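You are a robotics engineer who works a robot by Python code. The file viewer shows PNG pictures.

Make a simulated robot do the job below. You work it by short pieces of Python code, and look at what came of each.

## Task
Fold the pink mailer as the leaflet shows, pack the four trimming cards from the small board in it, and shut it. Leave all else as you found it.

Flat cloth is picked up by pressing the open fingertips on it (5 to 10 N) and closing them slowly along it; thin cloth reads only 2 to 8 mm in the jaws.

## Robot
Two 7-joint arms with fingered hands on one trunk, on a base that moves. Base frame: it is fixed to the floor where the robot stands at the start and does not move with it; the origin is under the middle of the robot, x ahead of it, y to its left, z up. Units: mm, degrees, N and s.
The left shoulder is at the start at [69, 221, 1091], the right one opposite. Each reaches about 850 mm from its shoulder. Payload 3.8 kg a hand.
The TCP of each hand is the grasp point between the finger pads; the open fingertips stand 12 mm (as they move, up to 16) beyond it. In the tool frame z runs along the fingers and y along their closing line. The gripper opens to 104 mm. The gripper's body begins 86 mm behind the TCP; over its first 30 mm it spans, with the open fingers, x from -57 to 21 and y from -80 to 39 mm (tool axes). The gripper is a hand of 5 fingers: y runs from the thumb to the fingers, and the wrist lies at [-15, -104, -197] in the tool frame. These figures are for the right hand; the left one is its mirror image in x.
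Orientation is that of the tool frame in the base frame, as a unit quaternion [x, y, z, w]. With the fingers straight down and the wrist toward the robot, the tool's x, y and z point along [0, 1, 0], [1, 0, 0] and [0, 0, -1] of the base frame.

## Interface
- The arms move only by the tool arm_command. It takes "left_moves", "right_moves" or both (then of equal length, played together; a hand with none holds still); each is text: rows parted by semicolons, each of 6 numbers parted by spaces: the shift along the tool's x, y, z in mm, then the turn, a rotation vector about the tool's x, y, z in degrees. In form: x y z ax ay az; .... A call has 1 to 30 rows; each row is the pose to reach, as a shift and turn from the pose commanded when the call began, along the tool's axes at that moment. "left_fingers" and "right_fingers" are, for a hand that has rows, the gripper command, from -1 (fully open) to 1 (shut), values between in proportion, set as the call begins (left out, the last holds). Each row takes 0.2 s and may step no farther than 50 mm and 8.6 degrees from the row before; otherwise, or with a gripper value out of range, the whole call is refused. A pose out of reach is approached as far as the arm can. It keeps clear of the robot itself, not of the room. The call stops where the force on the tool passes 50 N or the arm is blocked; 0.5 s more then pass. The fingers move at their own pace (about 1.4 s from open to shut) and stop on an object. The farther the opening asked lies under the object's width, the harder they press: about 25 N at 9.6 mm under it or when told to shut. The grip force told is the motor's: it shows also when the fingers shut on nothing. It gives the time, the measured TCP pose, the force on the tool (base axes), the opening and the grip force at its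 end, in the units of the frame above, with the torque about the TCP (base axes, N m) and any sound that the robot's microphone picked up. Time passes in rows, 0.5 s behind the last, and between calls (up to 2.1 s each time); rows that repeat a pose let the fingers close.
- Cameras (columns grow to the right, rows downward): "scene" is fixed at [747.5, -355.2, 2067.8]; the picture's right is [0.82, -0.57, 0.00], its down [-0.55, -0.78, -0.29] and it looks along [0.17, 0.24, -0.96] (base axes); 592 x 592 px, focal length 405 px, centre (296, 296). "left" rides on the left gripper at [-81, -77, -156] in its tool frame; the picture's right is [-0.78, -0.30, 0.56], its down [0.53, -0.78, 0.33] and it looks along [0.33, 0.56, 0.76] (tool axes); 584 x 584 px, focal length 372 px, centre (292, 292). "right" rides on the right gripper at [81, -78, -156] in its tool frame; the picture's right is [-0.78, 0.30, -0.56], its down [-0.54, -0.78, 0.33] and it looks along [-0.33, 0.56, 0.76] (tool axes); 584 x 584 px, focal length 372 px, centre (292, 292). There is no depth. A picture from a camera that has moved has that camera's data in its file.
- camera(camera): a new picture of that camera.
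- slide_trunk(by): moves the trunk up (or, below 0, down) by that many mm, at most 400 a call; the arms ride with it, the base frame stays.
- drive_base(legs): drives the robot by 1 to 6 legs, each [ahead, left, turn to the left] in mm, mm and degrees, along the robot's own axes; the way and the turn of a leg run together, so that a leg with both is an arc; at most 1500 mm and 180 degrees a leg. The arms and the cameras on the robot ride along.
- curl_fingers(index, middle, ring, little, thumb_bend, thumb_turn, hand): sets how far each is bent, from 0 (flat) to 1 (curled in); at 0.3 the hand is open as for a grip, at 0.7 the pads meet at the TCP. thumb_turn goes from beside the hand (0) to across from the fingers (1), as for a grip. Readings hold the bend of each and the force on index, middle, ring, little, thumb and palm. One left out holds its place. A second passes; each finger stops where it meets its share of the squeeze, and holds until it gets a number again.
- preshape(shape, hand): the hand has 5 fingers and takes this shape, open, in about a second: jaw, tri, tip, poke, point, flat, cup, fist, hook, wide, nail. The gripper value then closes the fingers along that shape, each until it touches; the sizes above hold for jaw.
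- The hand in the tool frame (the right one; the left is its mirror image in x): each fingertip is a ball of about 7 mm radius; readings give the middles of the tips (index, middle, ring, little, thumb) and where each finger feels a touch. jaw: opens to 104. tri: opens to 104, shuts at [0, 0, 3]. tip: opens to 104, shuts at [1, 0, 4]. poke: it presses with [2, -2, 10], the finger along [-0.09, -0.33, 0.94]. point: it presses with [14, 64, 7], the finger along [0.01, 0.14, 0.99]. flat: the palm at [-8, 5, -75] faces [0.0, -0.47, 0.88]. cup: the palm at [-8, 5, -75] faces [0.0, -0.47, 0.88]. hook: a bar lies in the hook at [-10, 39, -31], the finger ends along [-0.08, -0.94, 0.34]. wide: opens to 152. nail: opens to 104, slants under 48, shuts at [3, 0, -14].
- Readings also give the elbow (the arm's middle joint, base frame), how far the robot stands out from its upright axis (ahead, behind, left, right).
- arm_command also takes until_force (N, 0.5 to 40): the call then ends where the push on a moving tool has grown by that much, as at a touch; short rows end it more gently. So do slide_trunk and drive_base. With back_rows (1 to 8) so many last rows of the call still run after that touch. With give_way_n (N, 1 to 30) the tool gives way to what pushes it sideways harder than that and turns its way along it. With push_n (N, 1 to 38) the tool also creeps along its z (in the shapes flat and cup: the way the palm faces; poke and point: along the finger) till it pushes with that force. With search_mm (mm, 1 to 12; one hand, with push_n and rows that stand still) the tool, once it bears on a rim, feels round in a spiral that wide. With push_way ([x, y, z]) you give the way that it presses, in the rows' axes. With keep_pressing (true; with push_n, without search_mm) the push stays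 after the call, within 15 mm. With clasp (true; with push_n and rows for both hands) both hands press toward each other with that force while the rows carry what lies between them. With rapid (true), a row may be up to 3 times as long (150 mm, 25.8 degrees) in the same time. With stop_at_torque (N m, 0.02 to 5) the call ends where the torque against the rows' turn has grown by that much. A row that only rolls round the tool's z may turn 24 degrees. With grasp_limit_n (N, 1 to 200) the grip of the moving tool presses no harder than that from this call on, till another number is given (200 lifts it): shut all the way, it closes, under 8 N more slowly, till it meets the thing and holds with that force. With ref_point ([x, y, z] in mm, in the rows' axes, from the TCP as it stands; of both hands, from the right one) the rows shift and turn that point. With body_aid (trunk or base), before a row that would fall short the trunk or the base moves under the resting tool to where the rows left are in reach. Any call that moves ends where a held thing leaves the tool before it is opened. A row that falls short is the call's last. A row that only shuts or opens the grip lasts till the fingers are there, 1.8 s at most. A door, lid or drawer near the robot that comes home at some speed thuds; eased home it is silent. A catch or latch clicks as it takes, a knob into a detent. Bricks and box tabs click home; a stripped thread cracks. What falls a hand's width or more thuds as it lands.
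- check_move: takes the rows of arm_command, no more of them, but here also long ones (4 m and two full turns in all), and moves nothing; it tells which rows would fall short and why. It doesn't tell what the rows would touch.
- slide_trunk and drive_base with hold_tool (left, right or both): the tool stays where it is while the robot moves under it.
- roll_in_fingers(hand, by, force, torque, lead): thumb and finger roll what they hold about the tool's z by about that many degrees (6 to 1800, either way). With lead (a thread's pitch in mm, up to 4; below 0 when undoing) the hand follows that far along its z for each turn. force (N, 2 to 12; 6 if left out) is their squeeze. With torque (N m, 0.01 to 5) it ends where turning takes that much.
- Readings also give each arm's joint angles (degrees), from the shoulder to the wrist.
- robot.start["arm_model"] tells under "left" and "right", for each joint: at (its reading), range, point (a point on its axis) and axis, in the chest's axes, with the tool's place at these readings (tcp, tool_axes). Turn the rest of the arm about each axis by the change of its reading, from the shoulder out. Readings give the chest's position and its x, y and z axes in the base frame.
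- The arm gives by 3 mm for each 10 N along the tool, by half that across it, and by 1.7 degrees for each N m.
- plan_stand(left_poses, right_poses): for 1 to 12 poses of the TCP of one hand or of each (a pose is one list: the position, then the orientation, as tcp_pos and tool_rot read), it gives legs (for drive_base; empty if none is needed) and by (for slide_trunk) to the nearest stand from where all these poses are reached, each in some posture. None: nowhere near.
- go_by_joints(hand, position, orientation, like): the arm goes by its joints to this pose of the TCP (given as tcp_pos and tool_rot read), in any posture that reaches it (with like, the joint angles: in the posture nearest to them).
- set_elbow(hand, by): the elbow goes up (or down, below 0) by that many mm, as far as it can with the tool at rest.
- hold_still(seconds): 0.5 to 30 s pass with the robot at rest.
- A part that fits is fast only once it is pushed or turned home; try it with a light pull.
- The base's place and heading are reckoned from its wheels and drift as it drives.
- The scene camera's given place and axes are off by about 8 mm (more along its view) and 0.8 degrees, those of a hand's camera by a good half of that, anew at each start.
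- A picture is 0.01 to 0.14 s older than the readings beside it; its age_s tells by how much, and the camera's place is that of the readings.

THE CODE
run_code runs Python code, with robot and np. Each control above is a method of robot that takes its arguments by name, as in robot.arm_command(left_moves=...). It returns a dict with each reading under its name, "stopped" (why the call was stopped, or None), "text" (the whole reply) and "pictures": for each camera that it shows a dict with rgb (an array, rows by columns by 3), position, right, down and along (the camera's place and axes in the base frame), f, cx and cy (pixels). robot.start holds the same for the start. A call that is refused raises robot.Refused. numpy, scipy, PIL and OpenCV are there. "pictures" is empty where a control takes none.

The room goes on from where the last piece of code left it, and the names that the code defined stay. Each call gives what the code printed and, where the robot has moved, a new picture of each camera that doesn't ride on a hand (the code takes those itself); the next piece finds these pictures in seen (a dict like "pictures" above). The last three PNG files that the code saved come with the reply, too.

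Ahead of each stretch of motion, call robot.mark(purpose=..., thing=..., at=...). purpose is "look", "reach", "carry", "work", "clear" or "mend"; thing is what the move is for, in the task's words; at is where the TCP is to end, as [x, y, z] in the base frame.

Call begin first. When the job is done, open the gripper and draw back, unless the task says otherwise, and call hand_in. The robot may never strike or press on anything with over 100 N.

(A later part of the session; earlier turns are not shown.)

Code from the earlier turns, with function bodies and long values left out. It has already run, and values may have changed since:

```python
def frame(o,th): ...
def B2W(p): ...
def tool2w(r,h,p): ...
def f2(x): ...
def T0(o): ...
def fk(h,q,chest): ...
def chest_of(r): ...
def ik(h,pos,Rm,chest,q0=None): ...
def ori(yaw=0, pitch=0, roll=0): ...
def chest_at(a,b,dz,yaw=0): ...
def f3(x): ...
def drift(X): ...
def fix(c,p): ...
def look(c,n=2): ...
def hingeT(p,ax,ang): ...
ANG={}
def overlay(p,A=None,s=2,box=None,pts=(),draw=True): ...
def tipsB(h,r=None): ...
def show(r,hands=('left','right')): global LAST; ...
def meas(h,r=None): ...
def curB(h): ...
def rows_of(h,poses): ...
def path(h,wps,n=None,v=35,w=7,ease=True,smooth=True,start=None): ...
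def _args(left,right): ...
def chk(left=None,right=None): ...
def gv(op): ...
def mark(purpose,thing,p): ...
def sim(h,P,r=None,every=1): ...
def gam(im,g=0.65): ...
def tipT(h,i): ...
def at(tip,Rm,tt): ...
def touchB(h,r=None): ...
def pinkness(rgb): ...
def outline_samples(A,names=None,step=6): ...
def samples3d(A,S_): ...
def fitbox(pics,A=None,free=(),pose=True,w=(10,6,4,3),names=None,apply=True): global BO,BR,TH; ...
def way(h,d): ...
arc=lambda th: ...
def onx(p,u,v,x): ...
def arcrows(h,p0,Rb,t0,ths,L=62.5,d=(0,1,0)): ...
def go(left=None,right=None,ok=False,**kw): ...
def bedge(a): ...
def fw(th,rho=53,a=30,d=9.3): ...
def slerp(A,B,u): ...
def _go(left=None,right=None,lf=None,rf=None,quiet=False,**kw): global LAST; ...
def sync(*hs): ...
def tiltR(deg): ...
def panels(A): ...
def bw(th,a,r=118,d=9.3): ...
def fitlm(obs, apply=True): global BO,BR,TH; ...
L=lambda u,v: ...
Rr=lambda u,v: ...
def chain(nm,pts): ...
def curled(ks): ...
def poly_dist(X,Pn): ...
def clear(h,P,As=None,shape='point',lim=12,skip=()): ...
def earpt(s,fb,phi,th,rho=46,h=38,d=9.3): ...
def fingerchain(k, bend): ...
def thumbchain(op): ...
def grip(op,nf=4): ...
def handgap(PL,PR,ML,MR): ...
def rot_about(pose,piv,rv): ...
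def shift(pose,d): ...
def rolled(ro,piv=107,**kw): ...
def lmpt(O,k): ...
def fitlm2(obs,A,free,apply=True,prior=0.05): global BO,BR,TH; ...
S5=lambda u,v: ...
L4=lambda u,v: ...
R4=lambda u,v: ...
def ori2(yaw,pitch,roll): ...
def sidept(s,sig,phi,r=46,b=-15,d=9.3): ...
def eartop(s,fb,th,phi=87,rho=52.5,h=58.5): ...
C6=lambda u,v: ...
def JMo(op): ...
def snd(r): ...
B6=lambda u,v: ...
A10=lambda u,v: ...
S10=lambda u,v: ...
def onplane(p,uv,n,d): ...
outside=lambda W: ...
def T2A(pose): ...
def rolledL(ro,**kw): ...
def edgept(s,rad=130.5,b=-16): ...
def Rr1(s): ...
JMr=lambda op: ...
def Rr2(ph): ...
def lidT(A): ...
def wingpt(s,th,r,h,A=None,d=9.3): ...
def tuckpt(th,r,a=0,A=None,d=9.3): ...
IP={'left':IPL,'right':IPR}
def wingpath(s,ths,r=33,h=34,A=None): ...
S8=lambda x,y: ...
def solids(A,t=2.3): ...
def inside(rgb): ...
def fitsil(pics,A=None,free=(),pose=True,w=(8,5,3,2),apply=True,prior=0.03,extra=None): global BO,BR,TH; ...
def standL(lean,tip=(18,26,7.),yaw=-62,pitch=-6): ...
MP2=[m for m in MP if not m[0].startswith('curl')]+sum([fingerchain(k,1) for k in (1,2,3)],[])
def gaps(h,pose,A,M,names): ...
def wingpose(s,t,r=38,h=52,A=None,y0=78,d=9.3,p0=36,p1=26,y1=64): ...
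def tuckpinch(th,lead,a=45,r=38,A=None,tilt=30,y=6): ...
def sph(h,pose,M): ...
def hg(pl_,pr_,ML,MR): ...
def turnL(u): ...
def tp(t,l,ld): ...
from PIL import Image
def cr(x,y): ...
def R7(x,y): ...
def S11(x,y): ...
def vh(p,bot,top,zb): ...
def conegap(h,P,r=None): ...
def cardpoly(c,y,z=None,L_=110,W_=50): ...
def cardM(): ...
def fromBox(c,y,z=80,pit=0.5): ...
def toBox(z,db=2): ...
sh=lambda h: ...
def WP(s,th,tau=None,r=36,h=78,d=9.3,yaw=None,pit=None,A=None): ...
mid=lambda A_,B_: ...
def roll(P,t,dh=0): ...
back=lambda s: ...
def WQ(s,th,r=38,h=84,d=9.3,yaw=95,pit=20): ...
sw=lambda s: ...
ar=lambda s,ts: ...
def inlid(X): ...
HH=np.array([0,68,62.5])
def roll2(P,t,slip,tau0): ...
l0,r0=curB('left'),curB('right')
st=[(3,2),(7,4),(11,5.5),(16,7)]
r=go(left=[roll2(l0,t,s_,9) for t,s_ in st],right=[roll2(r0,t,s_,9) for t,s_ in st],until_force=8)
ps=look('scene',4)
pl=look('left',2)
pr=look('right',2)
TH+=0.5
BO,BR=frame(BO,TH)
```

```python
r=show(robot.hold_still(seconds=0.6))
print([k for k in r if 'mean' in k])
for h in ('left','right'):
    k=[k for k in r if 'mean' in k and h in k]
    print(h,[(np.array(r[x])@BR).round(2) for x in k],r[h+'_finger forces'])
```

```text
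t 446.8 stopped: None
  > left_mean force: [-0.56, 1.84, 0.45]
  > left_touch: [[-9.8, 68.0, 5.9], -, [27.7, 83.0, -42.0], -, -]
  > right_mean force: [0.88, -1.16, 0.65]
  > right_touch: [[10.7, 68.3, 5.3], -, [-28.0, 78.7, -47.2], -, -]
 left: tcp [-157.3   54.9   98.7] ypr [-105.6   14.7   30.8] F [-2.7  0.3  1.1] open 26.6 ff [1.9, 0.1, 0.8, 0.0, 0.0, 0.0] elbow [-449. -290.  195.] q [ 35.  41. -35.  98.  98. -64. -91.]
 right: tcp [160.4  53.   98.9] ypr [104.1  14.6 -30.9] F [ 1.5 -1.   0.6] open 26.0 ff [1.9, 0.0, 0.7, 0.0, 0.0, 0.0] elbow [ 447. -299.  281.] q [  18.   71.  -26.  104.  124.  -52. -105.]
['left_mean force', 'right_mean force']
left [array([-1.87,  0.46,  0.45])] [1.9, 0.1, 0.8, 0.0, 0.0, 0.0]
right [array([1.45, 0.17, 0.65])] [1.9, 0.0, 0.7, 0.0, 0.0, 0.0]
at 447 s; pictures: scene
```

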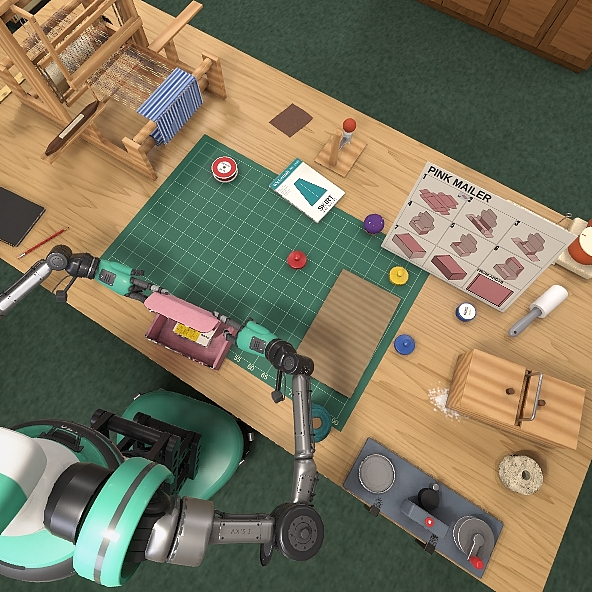

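```python
BO=B2W(np.array([0.5,2.,0]));TH+=0.7;BO,BR=frame(BO,TH)
ANG.update(back=91,lid=17.5,wL=101,wR=101,tuck=44)
HH=np.array([0,66,62.5])
def roll3(h,P,dt,dphi,slip,inw,tau0):
    s=1 if h=='right' else -1
    c=P[0]+P[1]@np.array([-26*s,81,-42.])
    Q=rot_about(P,c,(dphi-dt,0,0))
    d=np.array([-s*inw,np.sin(np.radians(tau0))*slip,-np.cos(np.radians(tau0))*slip])
    return rot_about(shift(Q,d),HH,(dt,0,0))
l0,r0=curB('left'),curB('right')
st=[(0.7,0.4,1,3.5),(3,1.6,2,6.5),(7,4,3,7),(11,6,4,7.5),(15,8,5,7.5)]
SL=[roll3('left',l0,*x,18.5) for x in st];SR=[roll3('right',r0,*x,18.5) for x in st]
for P,h,x in ((SL[-1],'left',st[-1]),(SR[-1],'right',st[-1])):
    A_=dict(ANG,lid=ANG['lid']+x[0]);q=np.linalg.inv(lidT(A_))@np.r_[P[0]+P[1]@IP[h],1];print(h,(P[0]+P[1]@IP[h]).round(),q[:3].round()-[0,129.5,0])
conegap('right',SR);t=chk(left=SL,right=SR);assert 'every row' in t
r=go(left=SL,right=SR,until_force=8)
ps=look('scene',4);pl=look('left',2);pr=look('right',2)
ANG.update(lid=ANG['lid']+15,wL=112,wR=112)
Image.fromarray(overlay(ps,s=8,box=(110,230,300,390))).save('/tmp/a.png')
Image.fromarray(np.hstack([overlay(pl,s=1.6),overlay(pr,s=1.6)])).save('/tmp/c.png')
```

```text
left [-93.  11.  91.] [-93.   53.5  30. ]
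right [94.  7. 90.] [94.  55.5 34. ]
cone gap [66, 66, 62, 59, 57]
check: every row is in reach
left fingertips at the last pose, as now bent (base frame): [[638.0, 112.0, 972.0], [601.0, 184.0, 1016.0], [664.0, 90.0, 1034.0], [613.0, 196.0, 1039.0], [609.0, 139.0, 984.0]]
right fingertips at the last pose, as now bent (base frame): [[733.0, -53.0, 973.0], [779.0, -120.0, 1016.0], [727.0, -18.0, 1035.0], [795.0, -114.0, 1038.0], [743.0, -90.0, 984.0]]
t 448.3 stopped: None
  > left joints allow a turn about the tool's z of: [210.0, -100.0]
  > right joints allow a turn about the tool's z of: [220.0, -140.0]
  > left_touch: [[-10.5, 67.2, 6.3], -, [22.1, 103.5, -32.7], -, -]
  > right_touch: [[11.3, 67.1, 6.2], -, [-23.2, 71.8, -48.4], -, -]
 left: tcp [-151.3   40.3   86. ] ypr [-107.8   12.4   38.8] F [-2.5 -0.2  0.3] open 25.6 ff [2.7, 0.0, 2.2, 0.0, 0.0, 0.1] elbow [-463. -315.  184.] q [ 28.  44. -34. 105.  95. -57. -97.]
 right: tcp [151.7  33.8  85.9] ypr [105.3  12.8 -38.7] F [ 1.7 -1.4  0.8] open 26.1 ff [2.2, 0.0, 1.7, 0.0, 0.0, 0.1] elbow [ 453. -328.  289.] q [   6.   75.  -21.  110.  128.  -42. -116.]
at 448 s; pictures: scene, a.png, c.png
```

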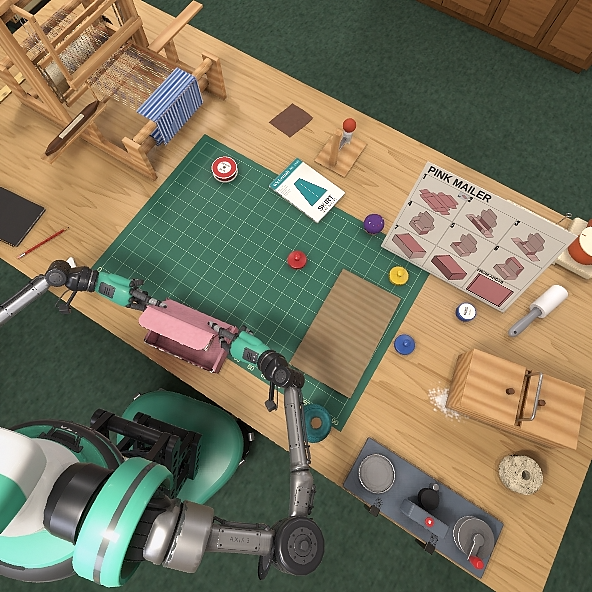

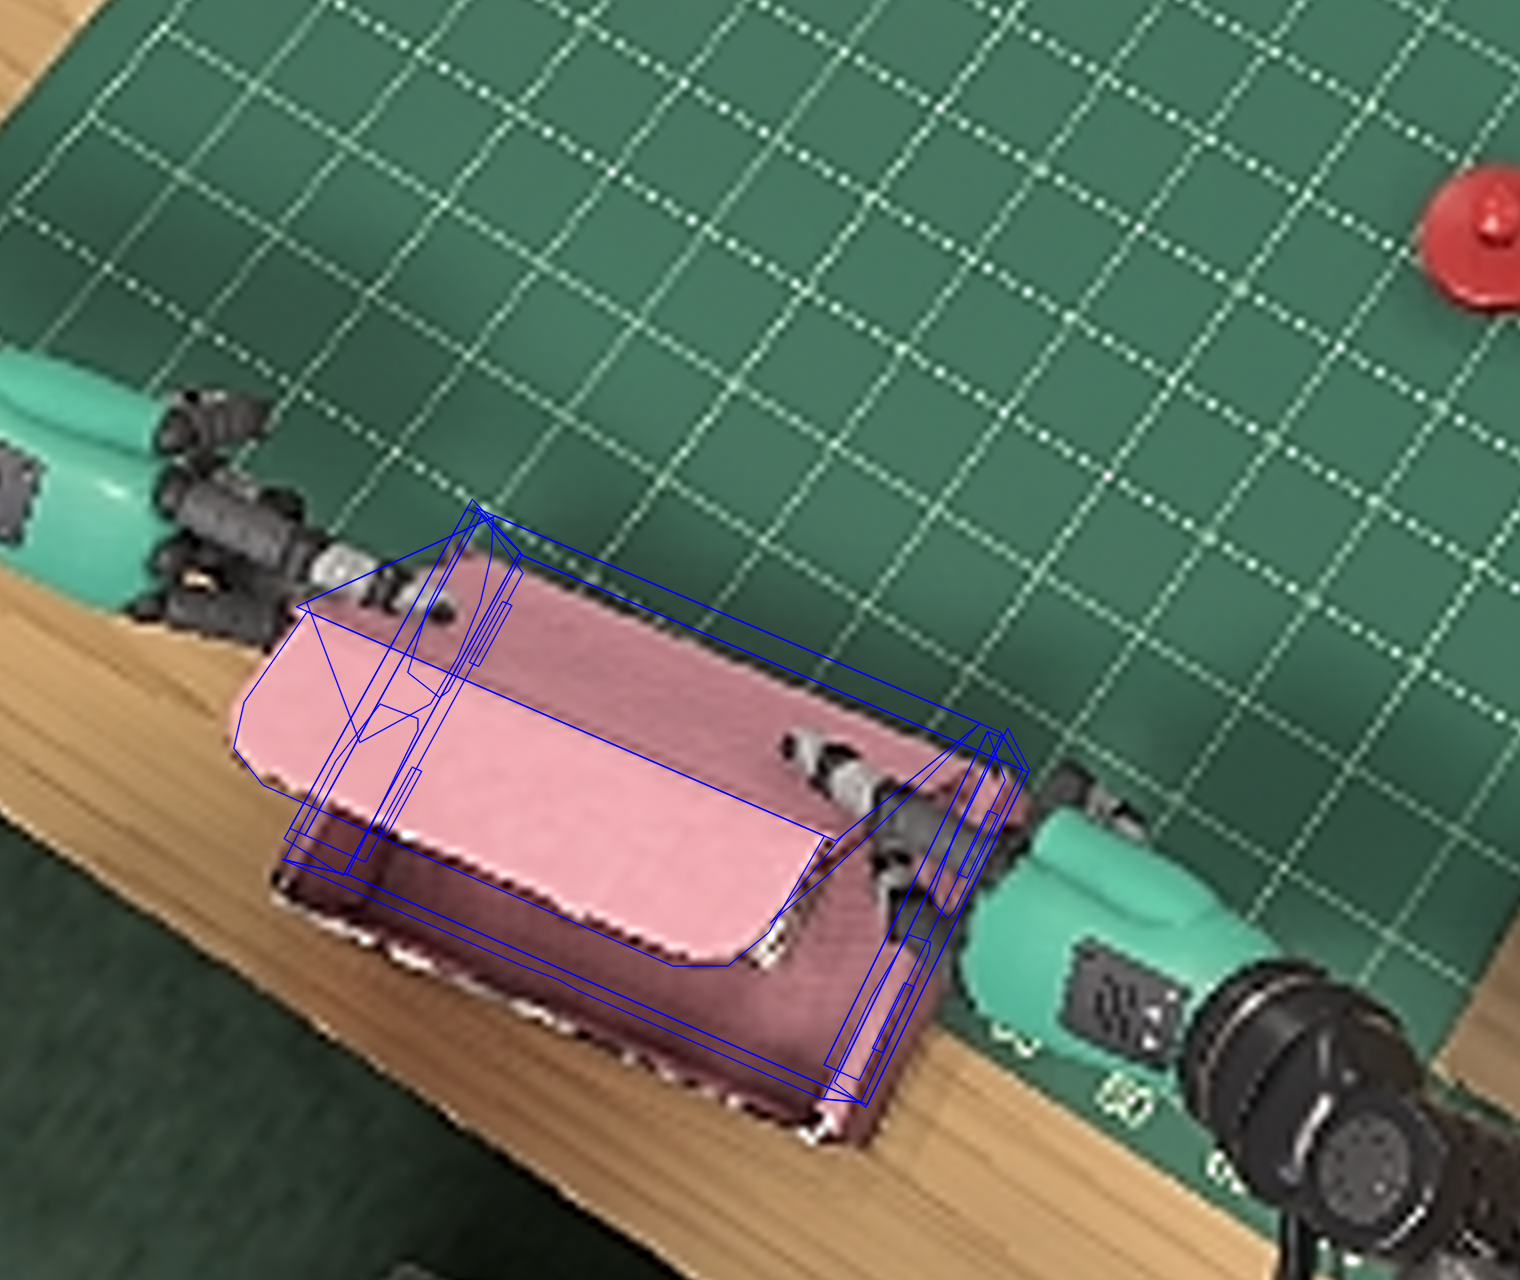

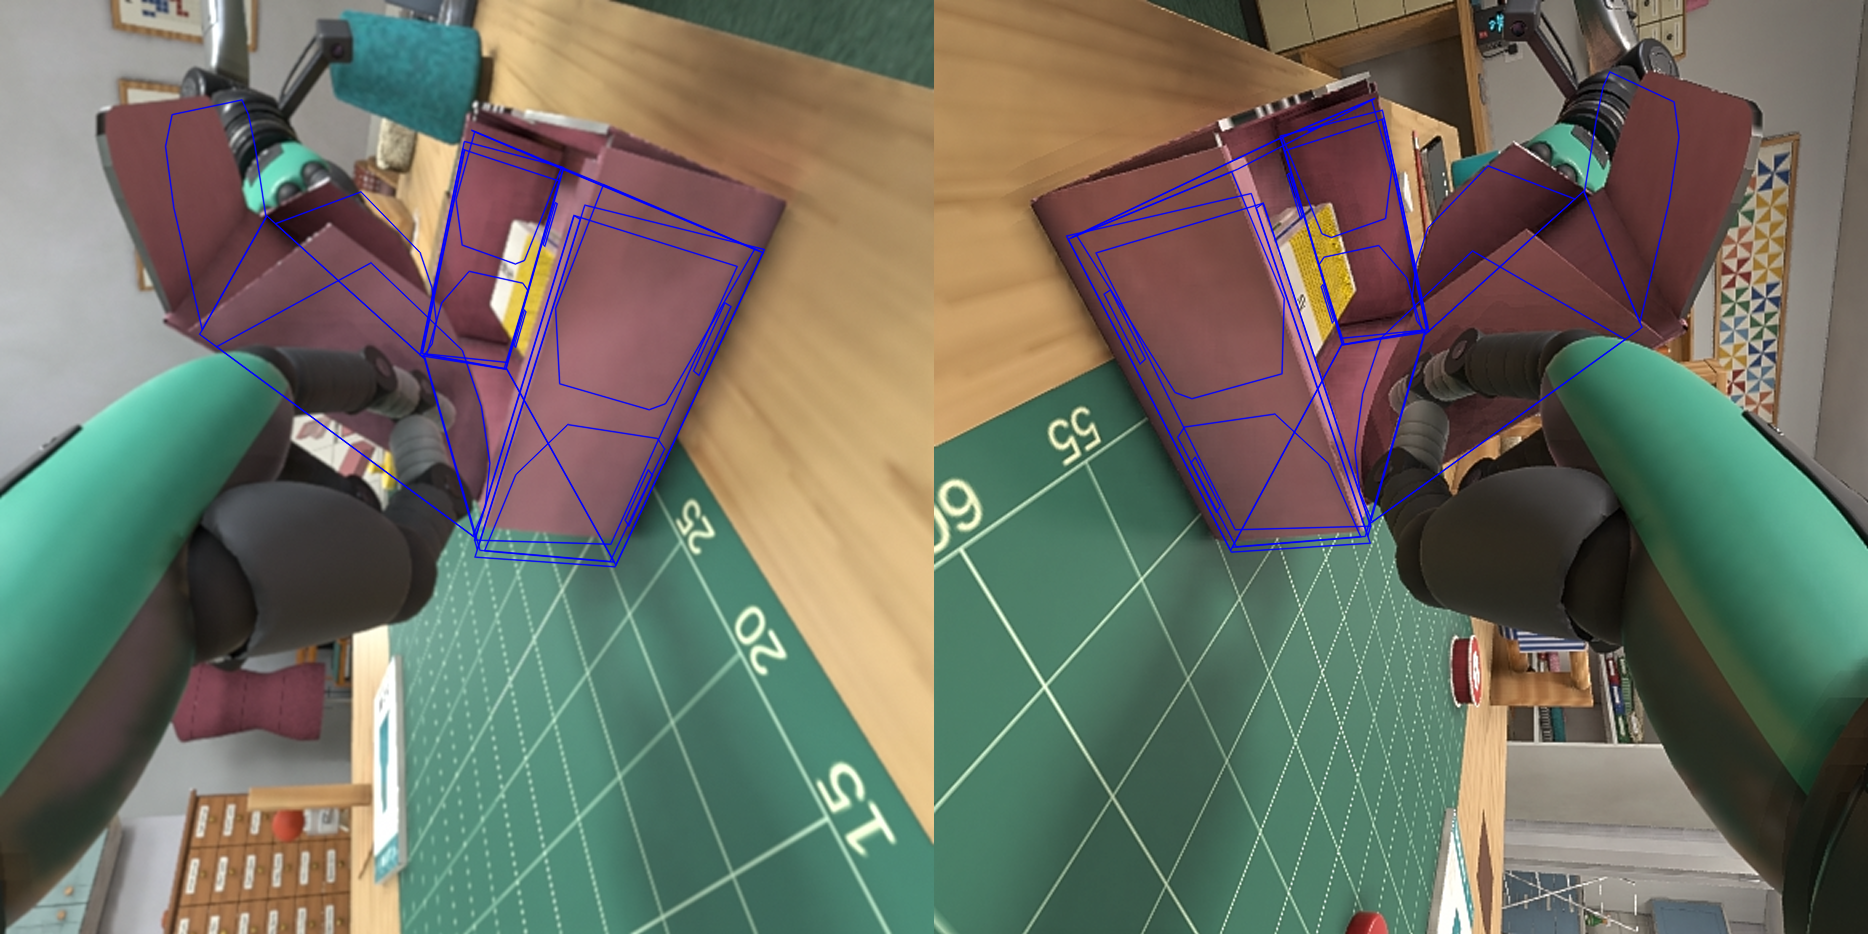

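```python
BO=B2W(np.array([1,-13.,0]));TH+=0.3;BO,BR=frame(BO,TH)
ANG.update(back=91,lid=26.5,wL=113,wR=113,tuck=44)
print(bedge(-107),bedge(107))
for h in ('left','right'):
    p,Rm=curB(h);T=np.array(r[h+'_fingertips']);print(h,'idx',inlid(p+Rm@T[0]),(p+Rm@T[0]).round(),'ring',inlid(p+Rm@T[2]),'ring touch',inlid(p+Rm@np.array(r[h+'_touch'][2])))
Image.fromarray(overlay(ps,s=8,box=(110,230,300,390))).save('/tmp/a.png')
Image.fromarray(np.hstack([overlay(pl,s=1.6),overlay(pr,s=1.6)])).save('/tmp/c.png')
l0,r0=curB('left'),curB('right')
st=[(3,1),(7,2.5),(11,4),(15,5.5),(19,7)]
mk=lambda P:[shift(rot_about(P,HH,(t,0,0)),(0,d,0)) for t,d in st]
SL,SR=mk(l0),mk(r0);sim('right',SR);sim('left',SL);conegap('right',SR);chk(left=SL,right=SR)
As=[dict(ANG,lid=ANG['lid']+t) for t,d in st]
MR2=[m for m in MP2 if not m[0].startswith('f2')]+fingerchain(2,0)
clear('right',[shift(P,(0,-d,0)) for P,(t,d) in zip(SR,st)],As,MR2,lim=12,skip=('lid','wR','tuck'));clear('left',[shift(P,(0,-d,0)) for P,(t,d) in zip(SL,st)],As,MR2,lim=12,skip=('lid','wL','tuck'))
```

```text
-105.20119360145235 -139.5863183631784
left idx [-95.7  43.5  23.6] [-96.  25.  90.] ring [-63.5  94.1  -7.1] ring touch [-64.3  94.5  -1.2]
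right idx [94.6 44.8 28.5] [95. 20. 89.] ring [67.3 81.3 -8.4] ring touch [ 97.8 100.3  -0.2]
1 [151.  47.  84.] 0.0 [   3.   75.  -19.  111.  130.  -39. -121.] elbow [ 450. -324.  289.] d 400
2 [151.  47.  82.] 0.0 [  -2.   75.  -15.  112.  131.  -37. -127.] elbow [ 451. -330.  288.] d 395
3 [151.  47.  81.] 0.0 [  -7.   74.  -12.  113.  133.  -35. -133.] elbow [ 451. -338.  284.] d 392
4 [151.  47.  79.] 0.0 [ -12.   72.   -8.  114.  133.  -33. -138.] elbow [ 449. -347.  275.] d 389
5 [151.  48.  77.] 0.0 [ -15.   69.   -5.  114.  133.  -33. -144.] elbow [ 445. -356.  264.] d 388
1 [-151.   55.   85.] 0.0 [ 26.  44. -33. 106.  95. -54. -99.] elbow [-466. -308.  181.] d 421
2 [-151.   55.   85.] 0.0 [  24.   44.  -32.  108.   94.  -51. -103.] elbow [-468. -317.  178.] d 415
3 [-151.   55.   84.] 0.0 [  21.   45.  -31.  109.   94.  -49. -107.] elbow [-469. -325.  175.] d 410
4 [-151.   55.   82.] 0.0 [  19.   45.  -31.  110.   94.  -46. -111.] elbow [-469. -334.  172.] d 406
5 [-151.   55.   81.] 0.0 [  17.   45.  -30.  111.   94.  -44. -116.] elbow [-468. -342.  169.] d 403
cone gap [52, 46, 40, 35, 31]
check: every row is in reach
left fingertips at the last pose, as now bent (base frame): [[636.0, 111.0, 957.0], [589.0, 177.0, 1002.0], [640.0, 75.0, 1014.0], [594.0, 184.0, 1028.0], [607.0, 137.0, 966.0]]
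right fingertips at the last pose, as now bent (base frame): [[733.0, -53.0, 956.0], [767.0, -127.0, 998.0], [717.0, -30.0, 1007.0], [777.0, -126.0, 1025.0], [741.0, -92.0, 964.0]]
1 [151.  46.  84.] low th 79 []
2 [151.  44.  82.] low th 75 []
3 [151.  43.  81.] low th 72 []
4 [151.  42.  79.] low th 68 ['tR:idxT 10', 'iR:idxT 10']
5 [151.  41.  77.] low camT 58 ['sR:idx 11', 'tR:idxT 7', 'iR:idxT 7']
1 [-151.   54.   85.] low th 81 []
2 [-151.   52.   85.] low th 78 []
3 [-151.   51.   84.] low th 75 []
4 [-151.   49.   82.] low th 72 ['tL:idxT 10', 'iL:idxT 10']
5 [-151.   48.   81.] low camT 65 ['sL:idxT 11', 'tL:idxT 7', 'iL:idxT 7']
at 448 s; pictures: scene, a.png, c.png
```

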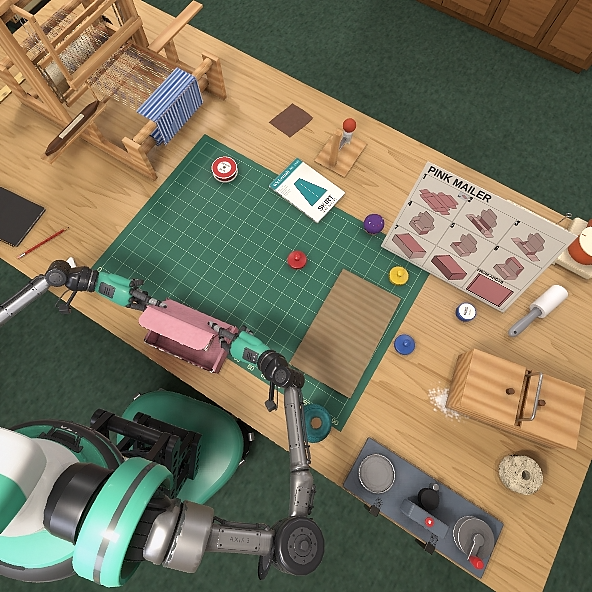

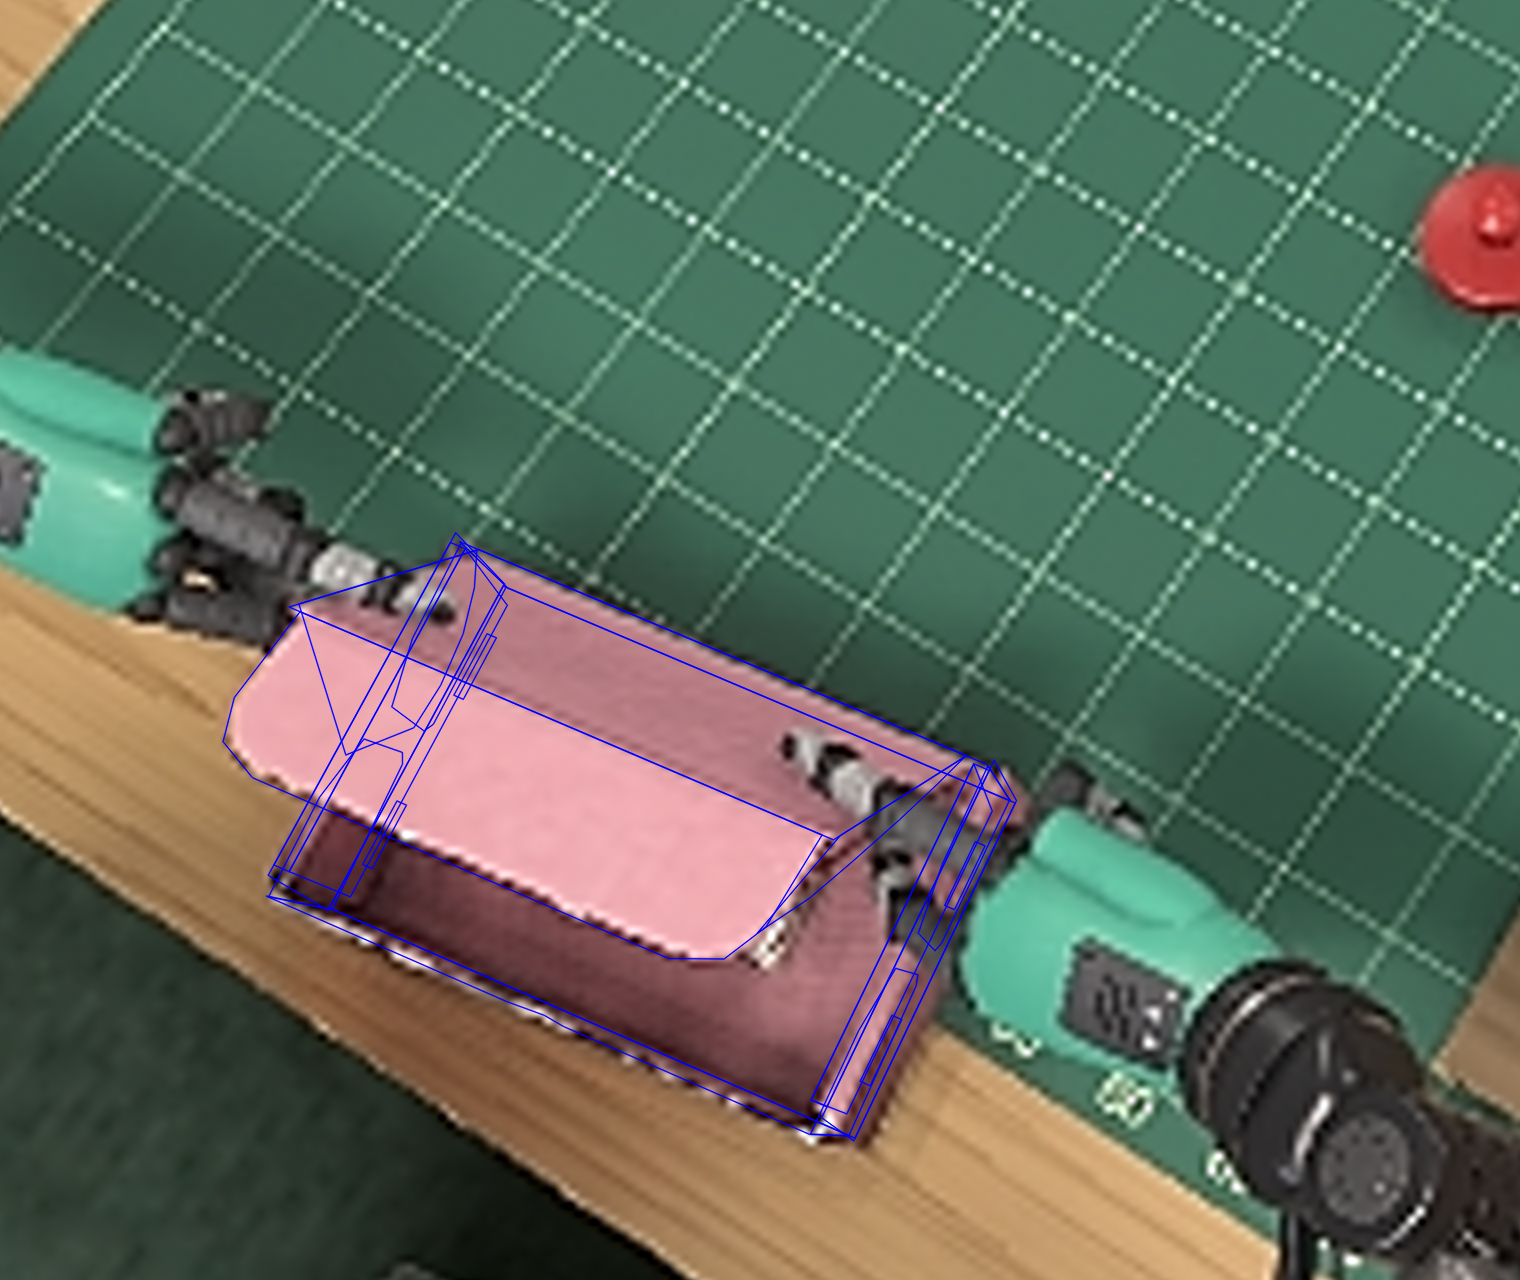

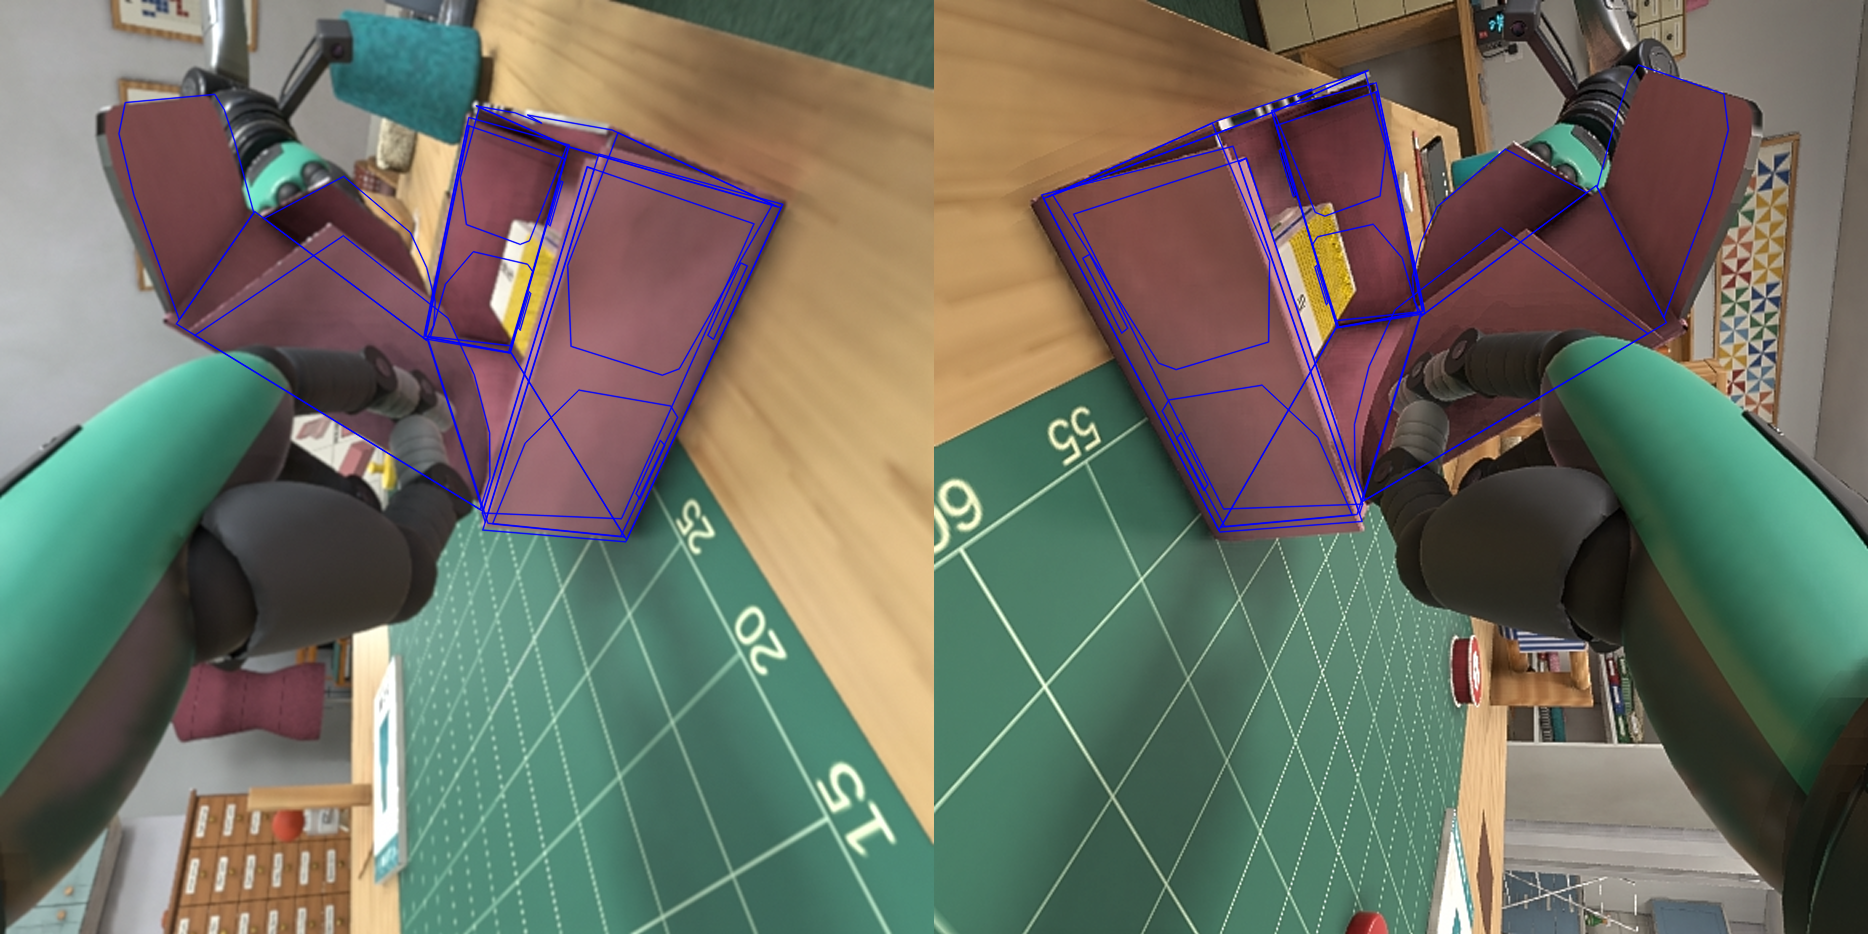

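```python
st=[(3,0.6),(7,1.5),(11,2.4),(15,3.2),(19,4)]
SL,SR=mk(l0),mk(r0)
r=go(left=SL,right=SR,until_force=8)
ps=look('scene',4);pl=look('left',2);pr=look('right',2)
BO=B2W(np.array([2,2.,0]));ANG.update(lid=ANG['lid']+18,wL=117,wR=117)
Image.fromarray(overlay(ps,s=8,box=(110,230,300,390))).save('/tmp/a.png')
Image.fromarray(np.hstack([overlay(pl,s=1.6),overlay(pr,s=1.6)])).save('/tmp/c.png')
```

```text
t 449.8 stopped: None
  > left joints allow a turn about the tool's z of: [220.0, -140.0]
  > right joints allow a turn about the tool's z of: [130.0, -200.0]
  > left_touch: [[-11.1, 65.7, 6.4], -, -, -, -]
  > right_touch: [[12.1, 67.4, 4.4], -, [-24.8, 69.6, -52.4], -, -]
 left: tcp [-151.1   52.3   80.2] ypr [-111.3    6.    57.2] F [-2.1  0.7  0.5] open 25.0 ff [2.4, 0.0, 0.0, 0.0, 0.1, 0.0] elbow [-471. -342.  168.] q [  17.   46.  -30.  112.   95.  -43. -116.]
 right: tcp [151.7  45.2  78.9] ypr [108.4   7.4 -57.1] F [ 3.1 -0.6  1.3] open 26.3 ff [2.2, 0.0, 2.9, 0.0, 0.1, 0.0] elbow [ 447. -355.  270.] q [ -17.   71.   -4.  115.  135.  -32. -145.]
at 450 s; pictures: scene, a.png, c.png
```

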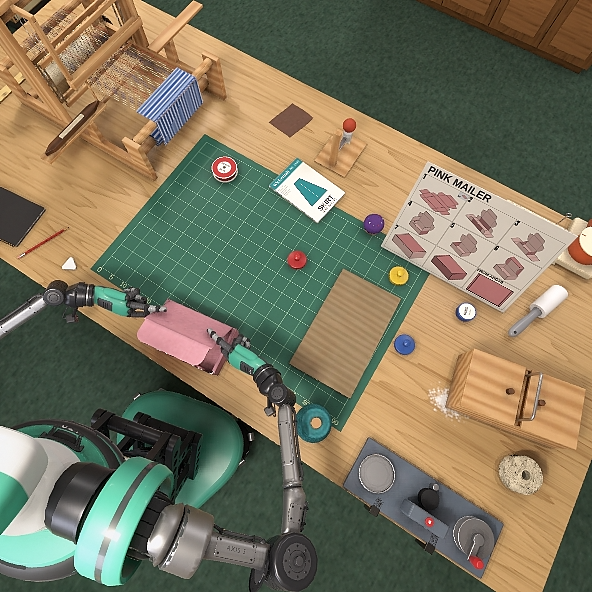

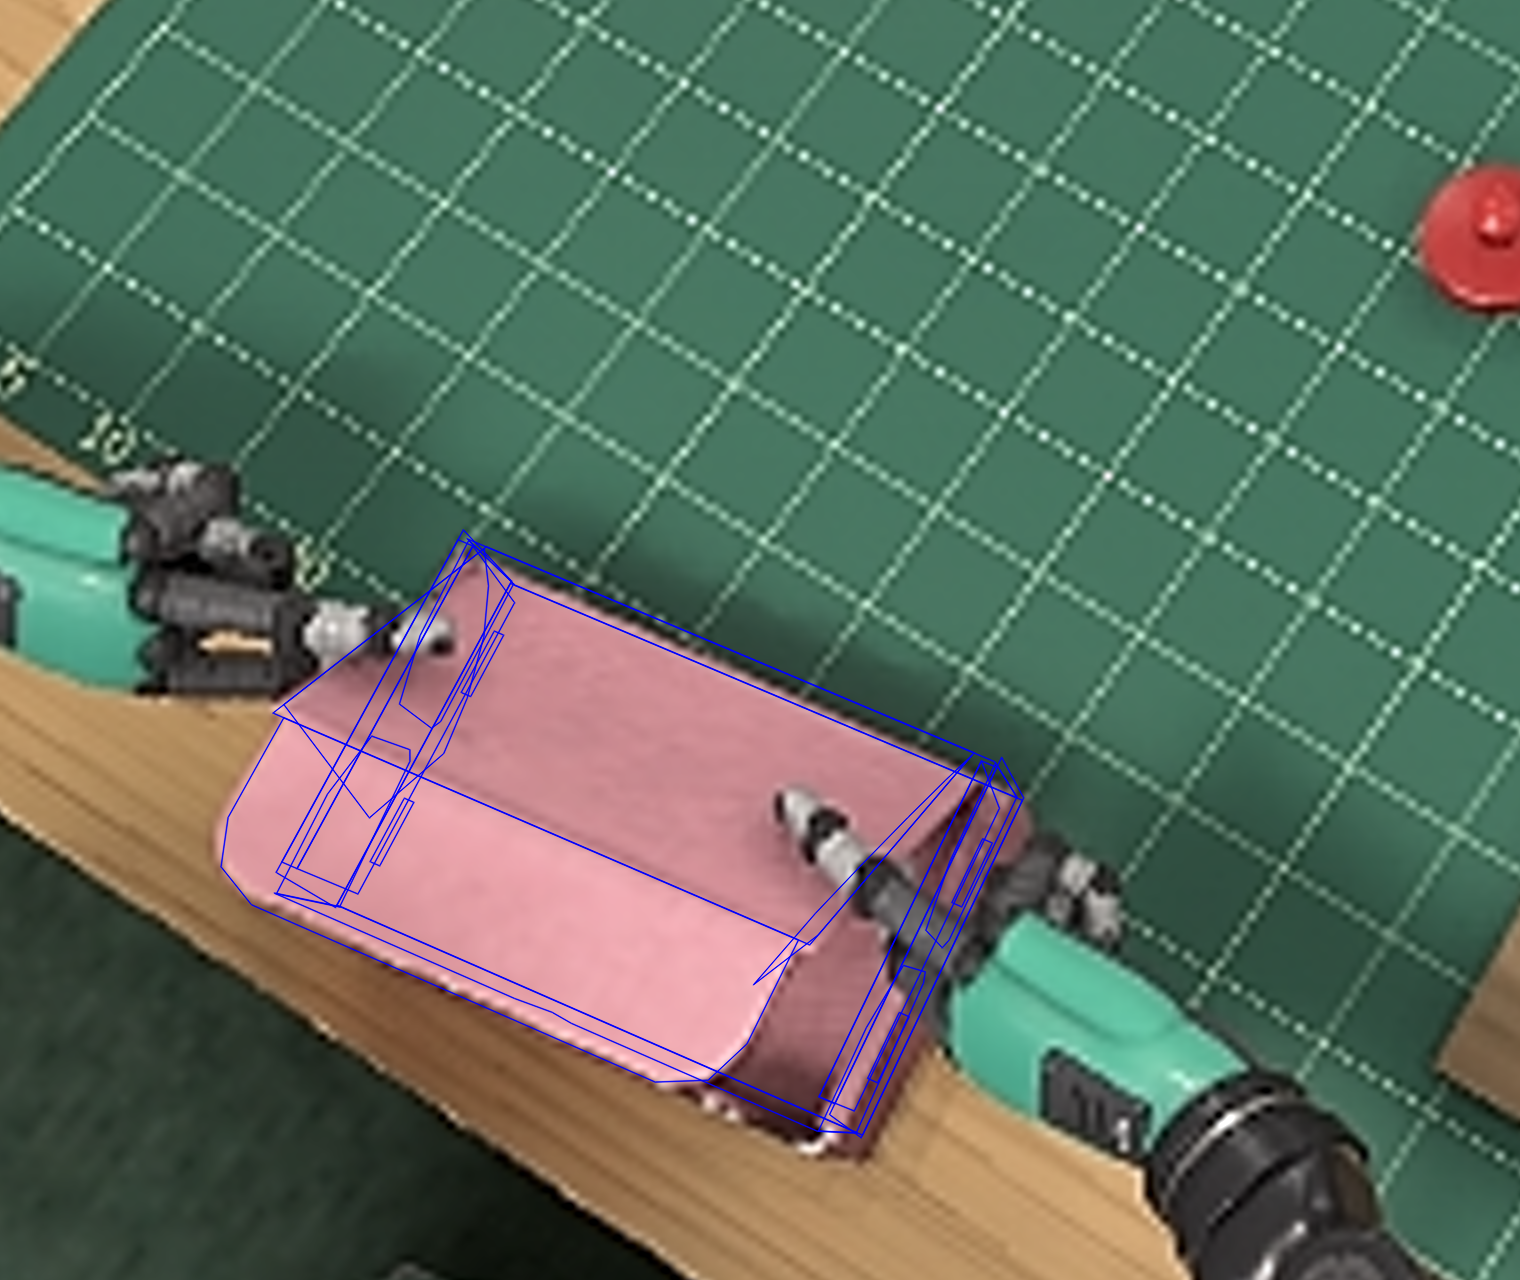

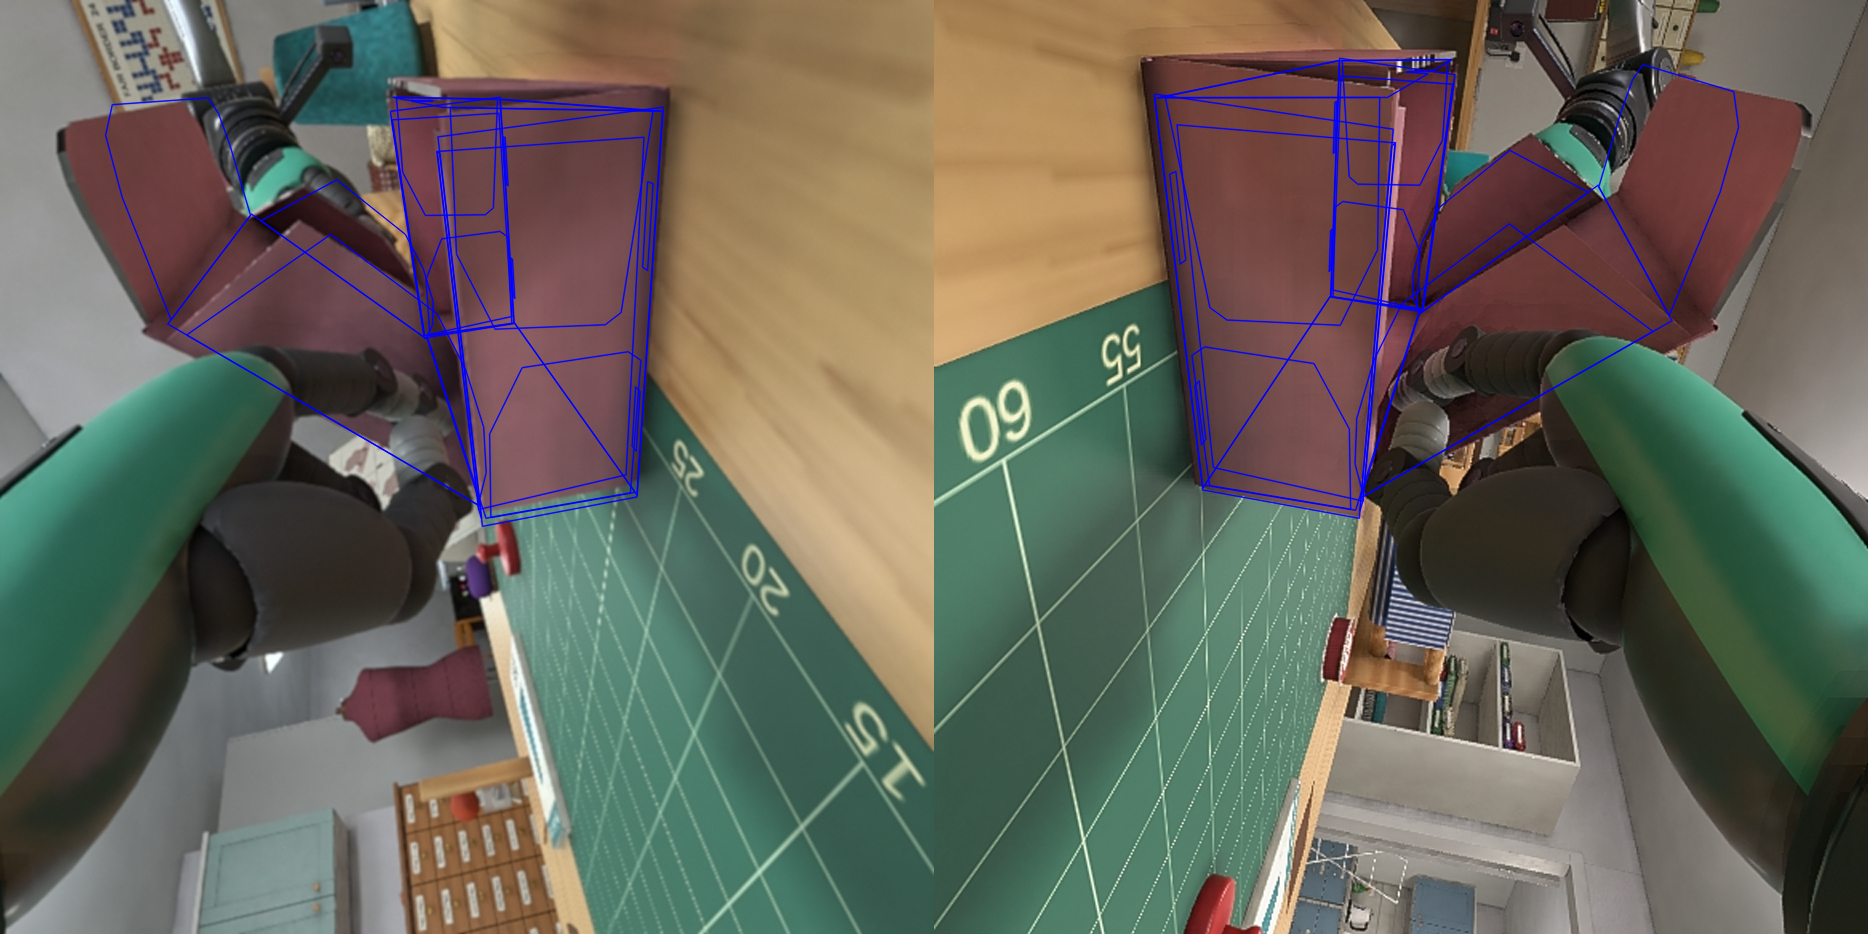

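```python
BO=B2W(np.array([1.5,-6.,0]));ANG.update(lid=39.5,wL=120,wR=122,tuck=44)
print(fitsil([ps,pl,pr],ANG,free=('tuck','lid'),pose=True,apply=False))
print(bedge(-107),bedge(107),sh('left'),sh('right'))
for h in ('left','right'):
    p,Rm=curB(h);T=np.array(r[h+'_fingertips']);print(h,'idx',inlid(p+Rm@T[0]),(p+Rm@T[0]).round(),'ring',inlid(p+Rm@T[2]),(p+Rm@T[2]).round())
print(inlid(p+Rm@np.array(r['right_touch'][2])))
Image.fromarray(overlay(ps,s=8,box=(110,260,300,400))).save('/tmp/a.png')
Image.fromarray(np.hstack([overlay(pl,s=1.6),overlay(pr,s=1.6)])).save('/tmp/c.png')
```

```text
sil [ 1.5 -1.3 -0.9] {'tuck': 54.9, 'lid': 40.2} n [214, 161, 69] med 0.6
[ 1.54 -1.26 -0.92 54.88 40.18]
-101.76356713727503 -136.1486918990011 [-270. -400.  373.] [ 171. -367.  372.]
left idx [-100.8   35.    21.4] [-101.   27.   75.] ring [-71.1  77.6 -17. ] [-71.  28. 132.]
right idx [90.2 36.6 27.9] [90. 21. 72.] ring [64.  75.9 -7.7] [ 64.  22. 125.]
[97.6 98.   3.4]
at 450 s; pictures: a.png, c.png
```

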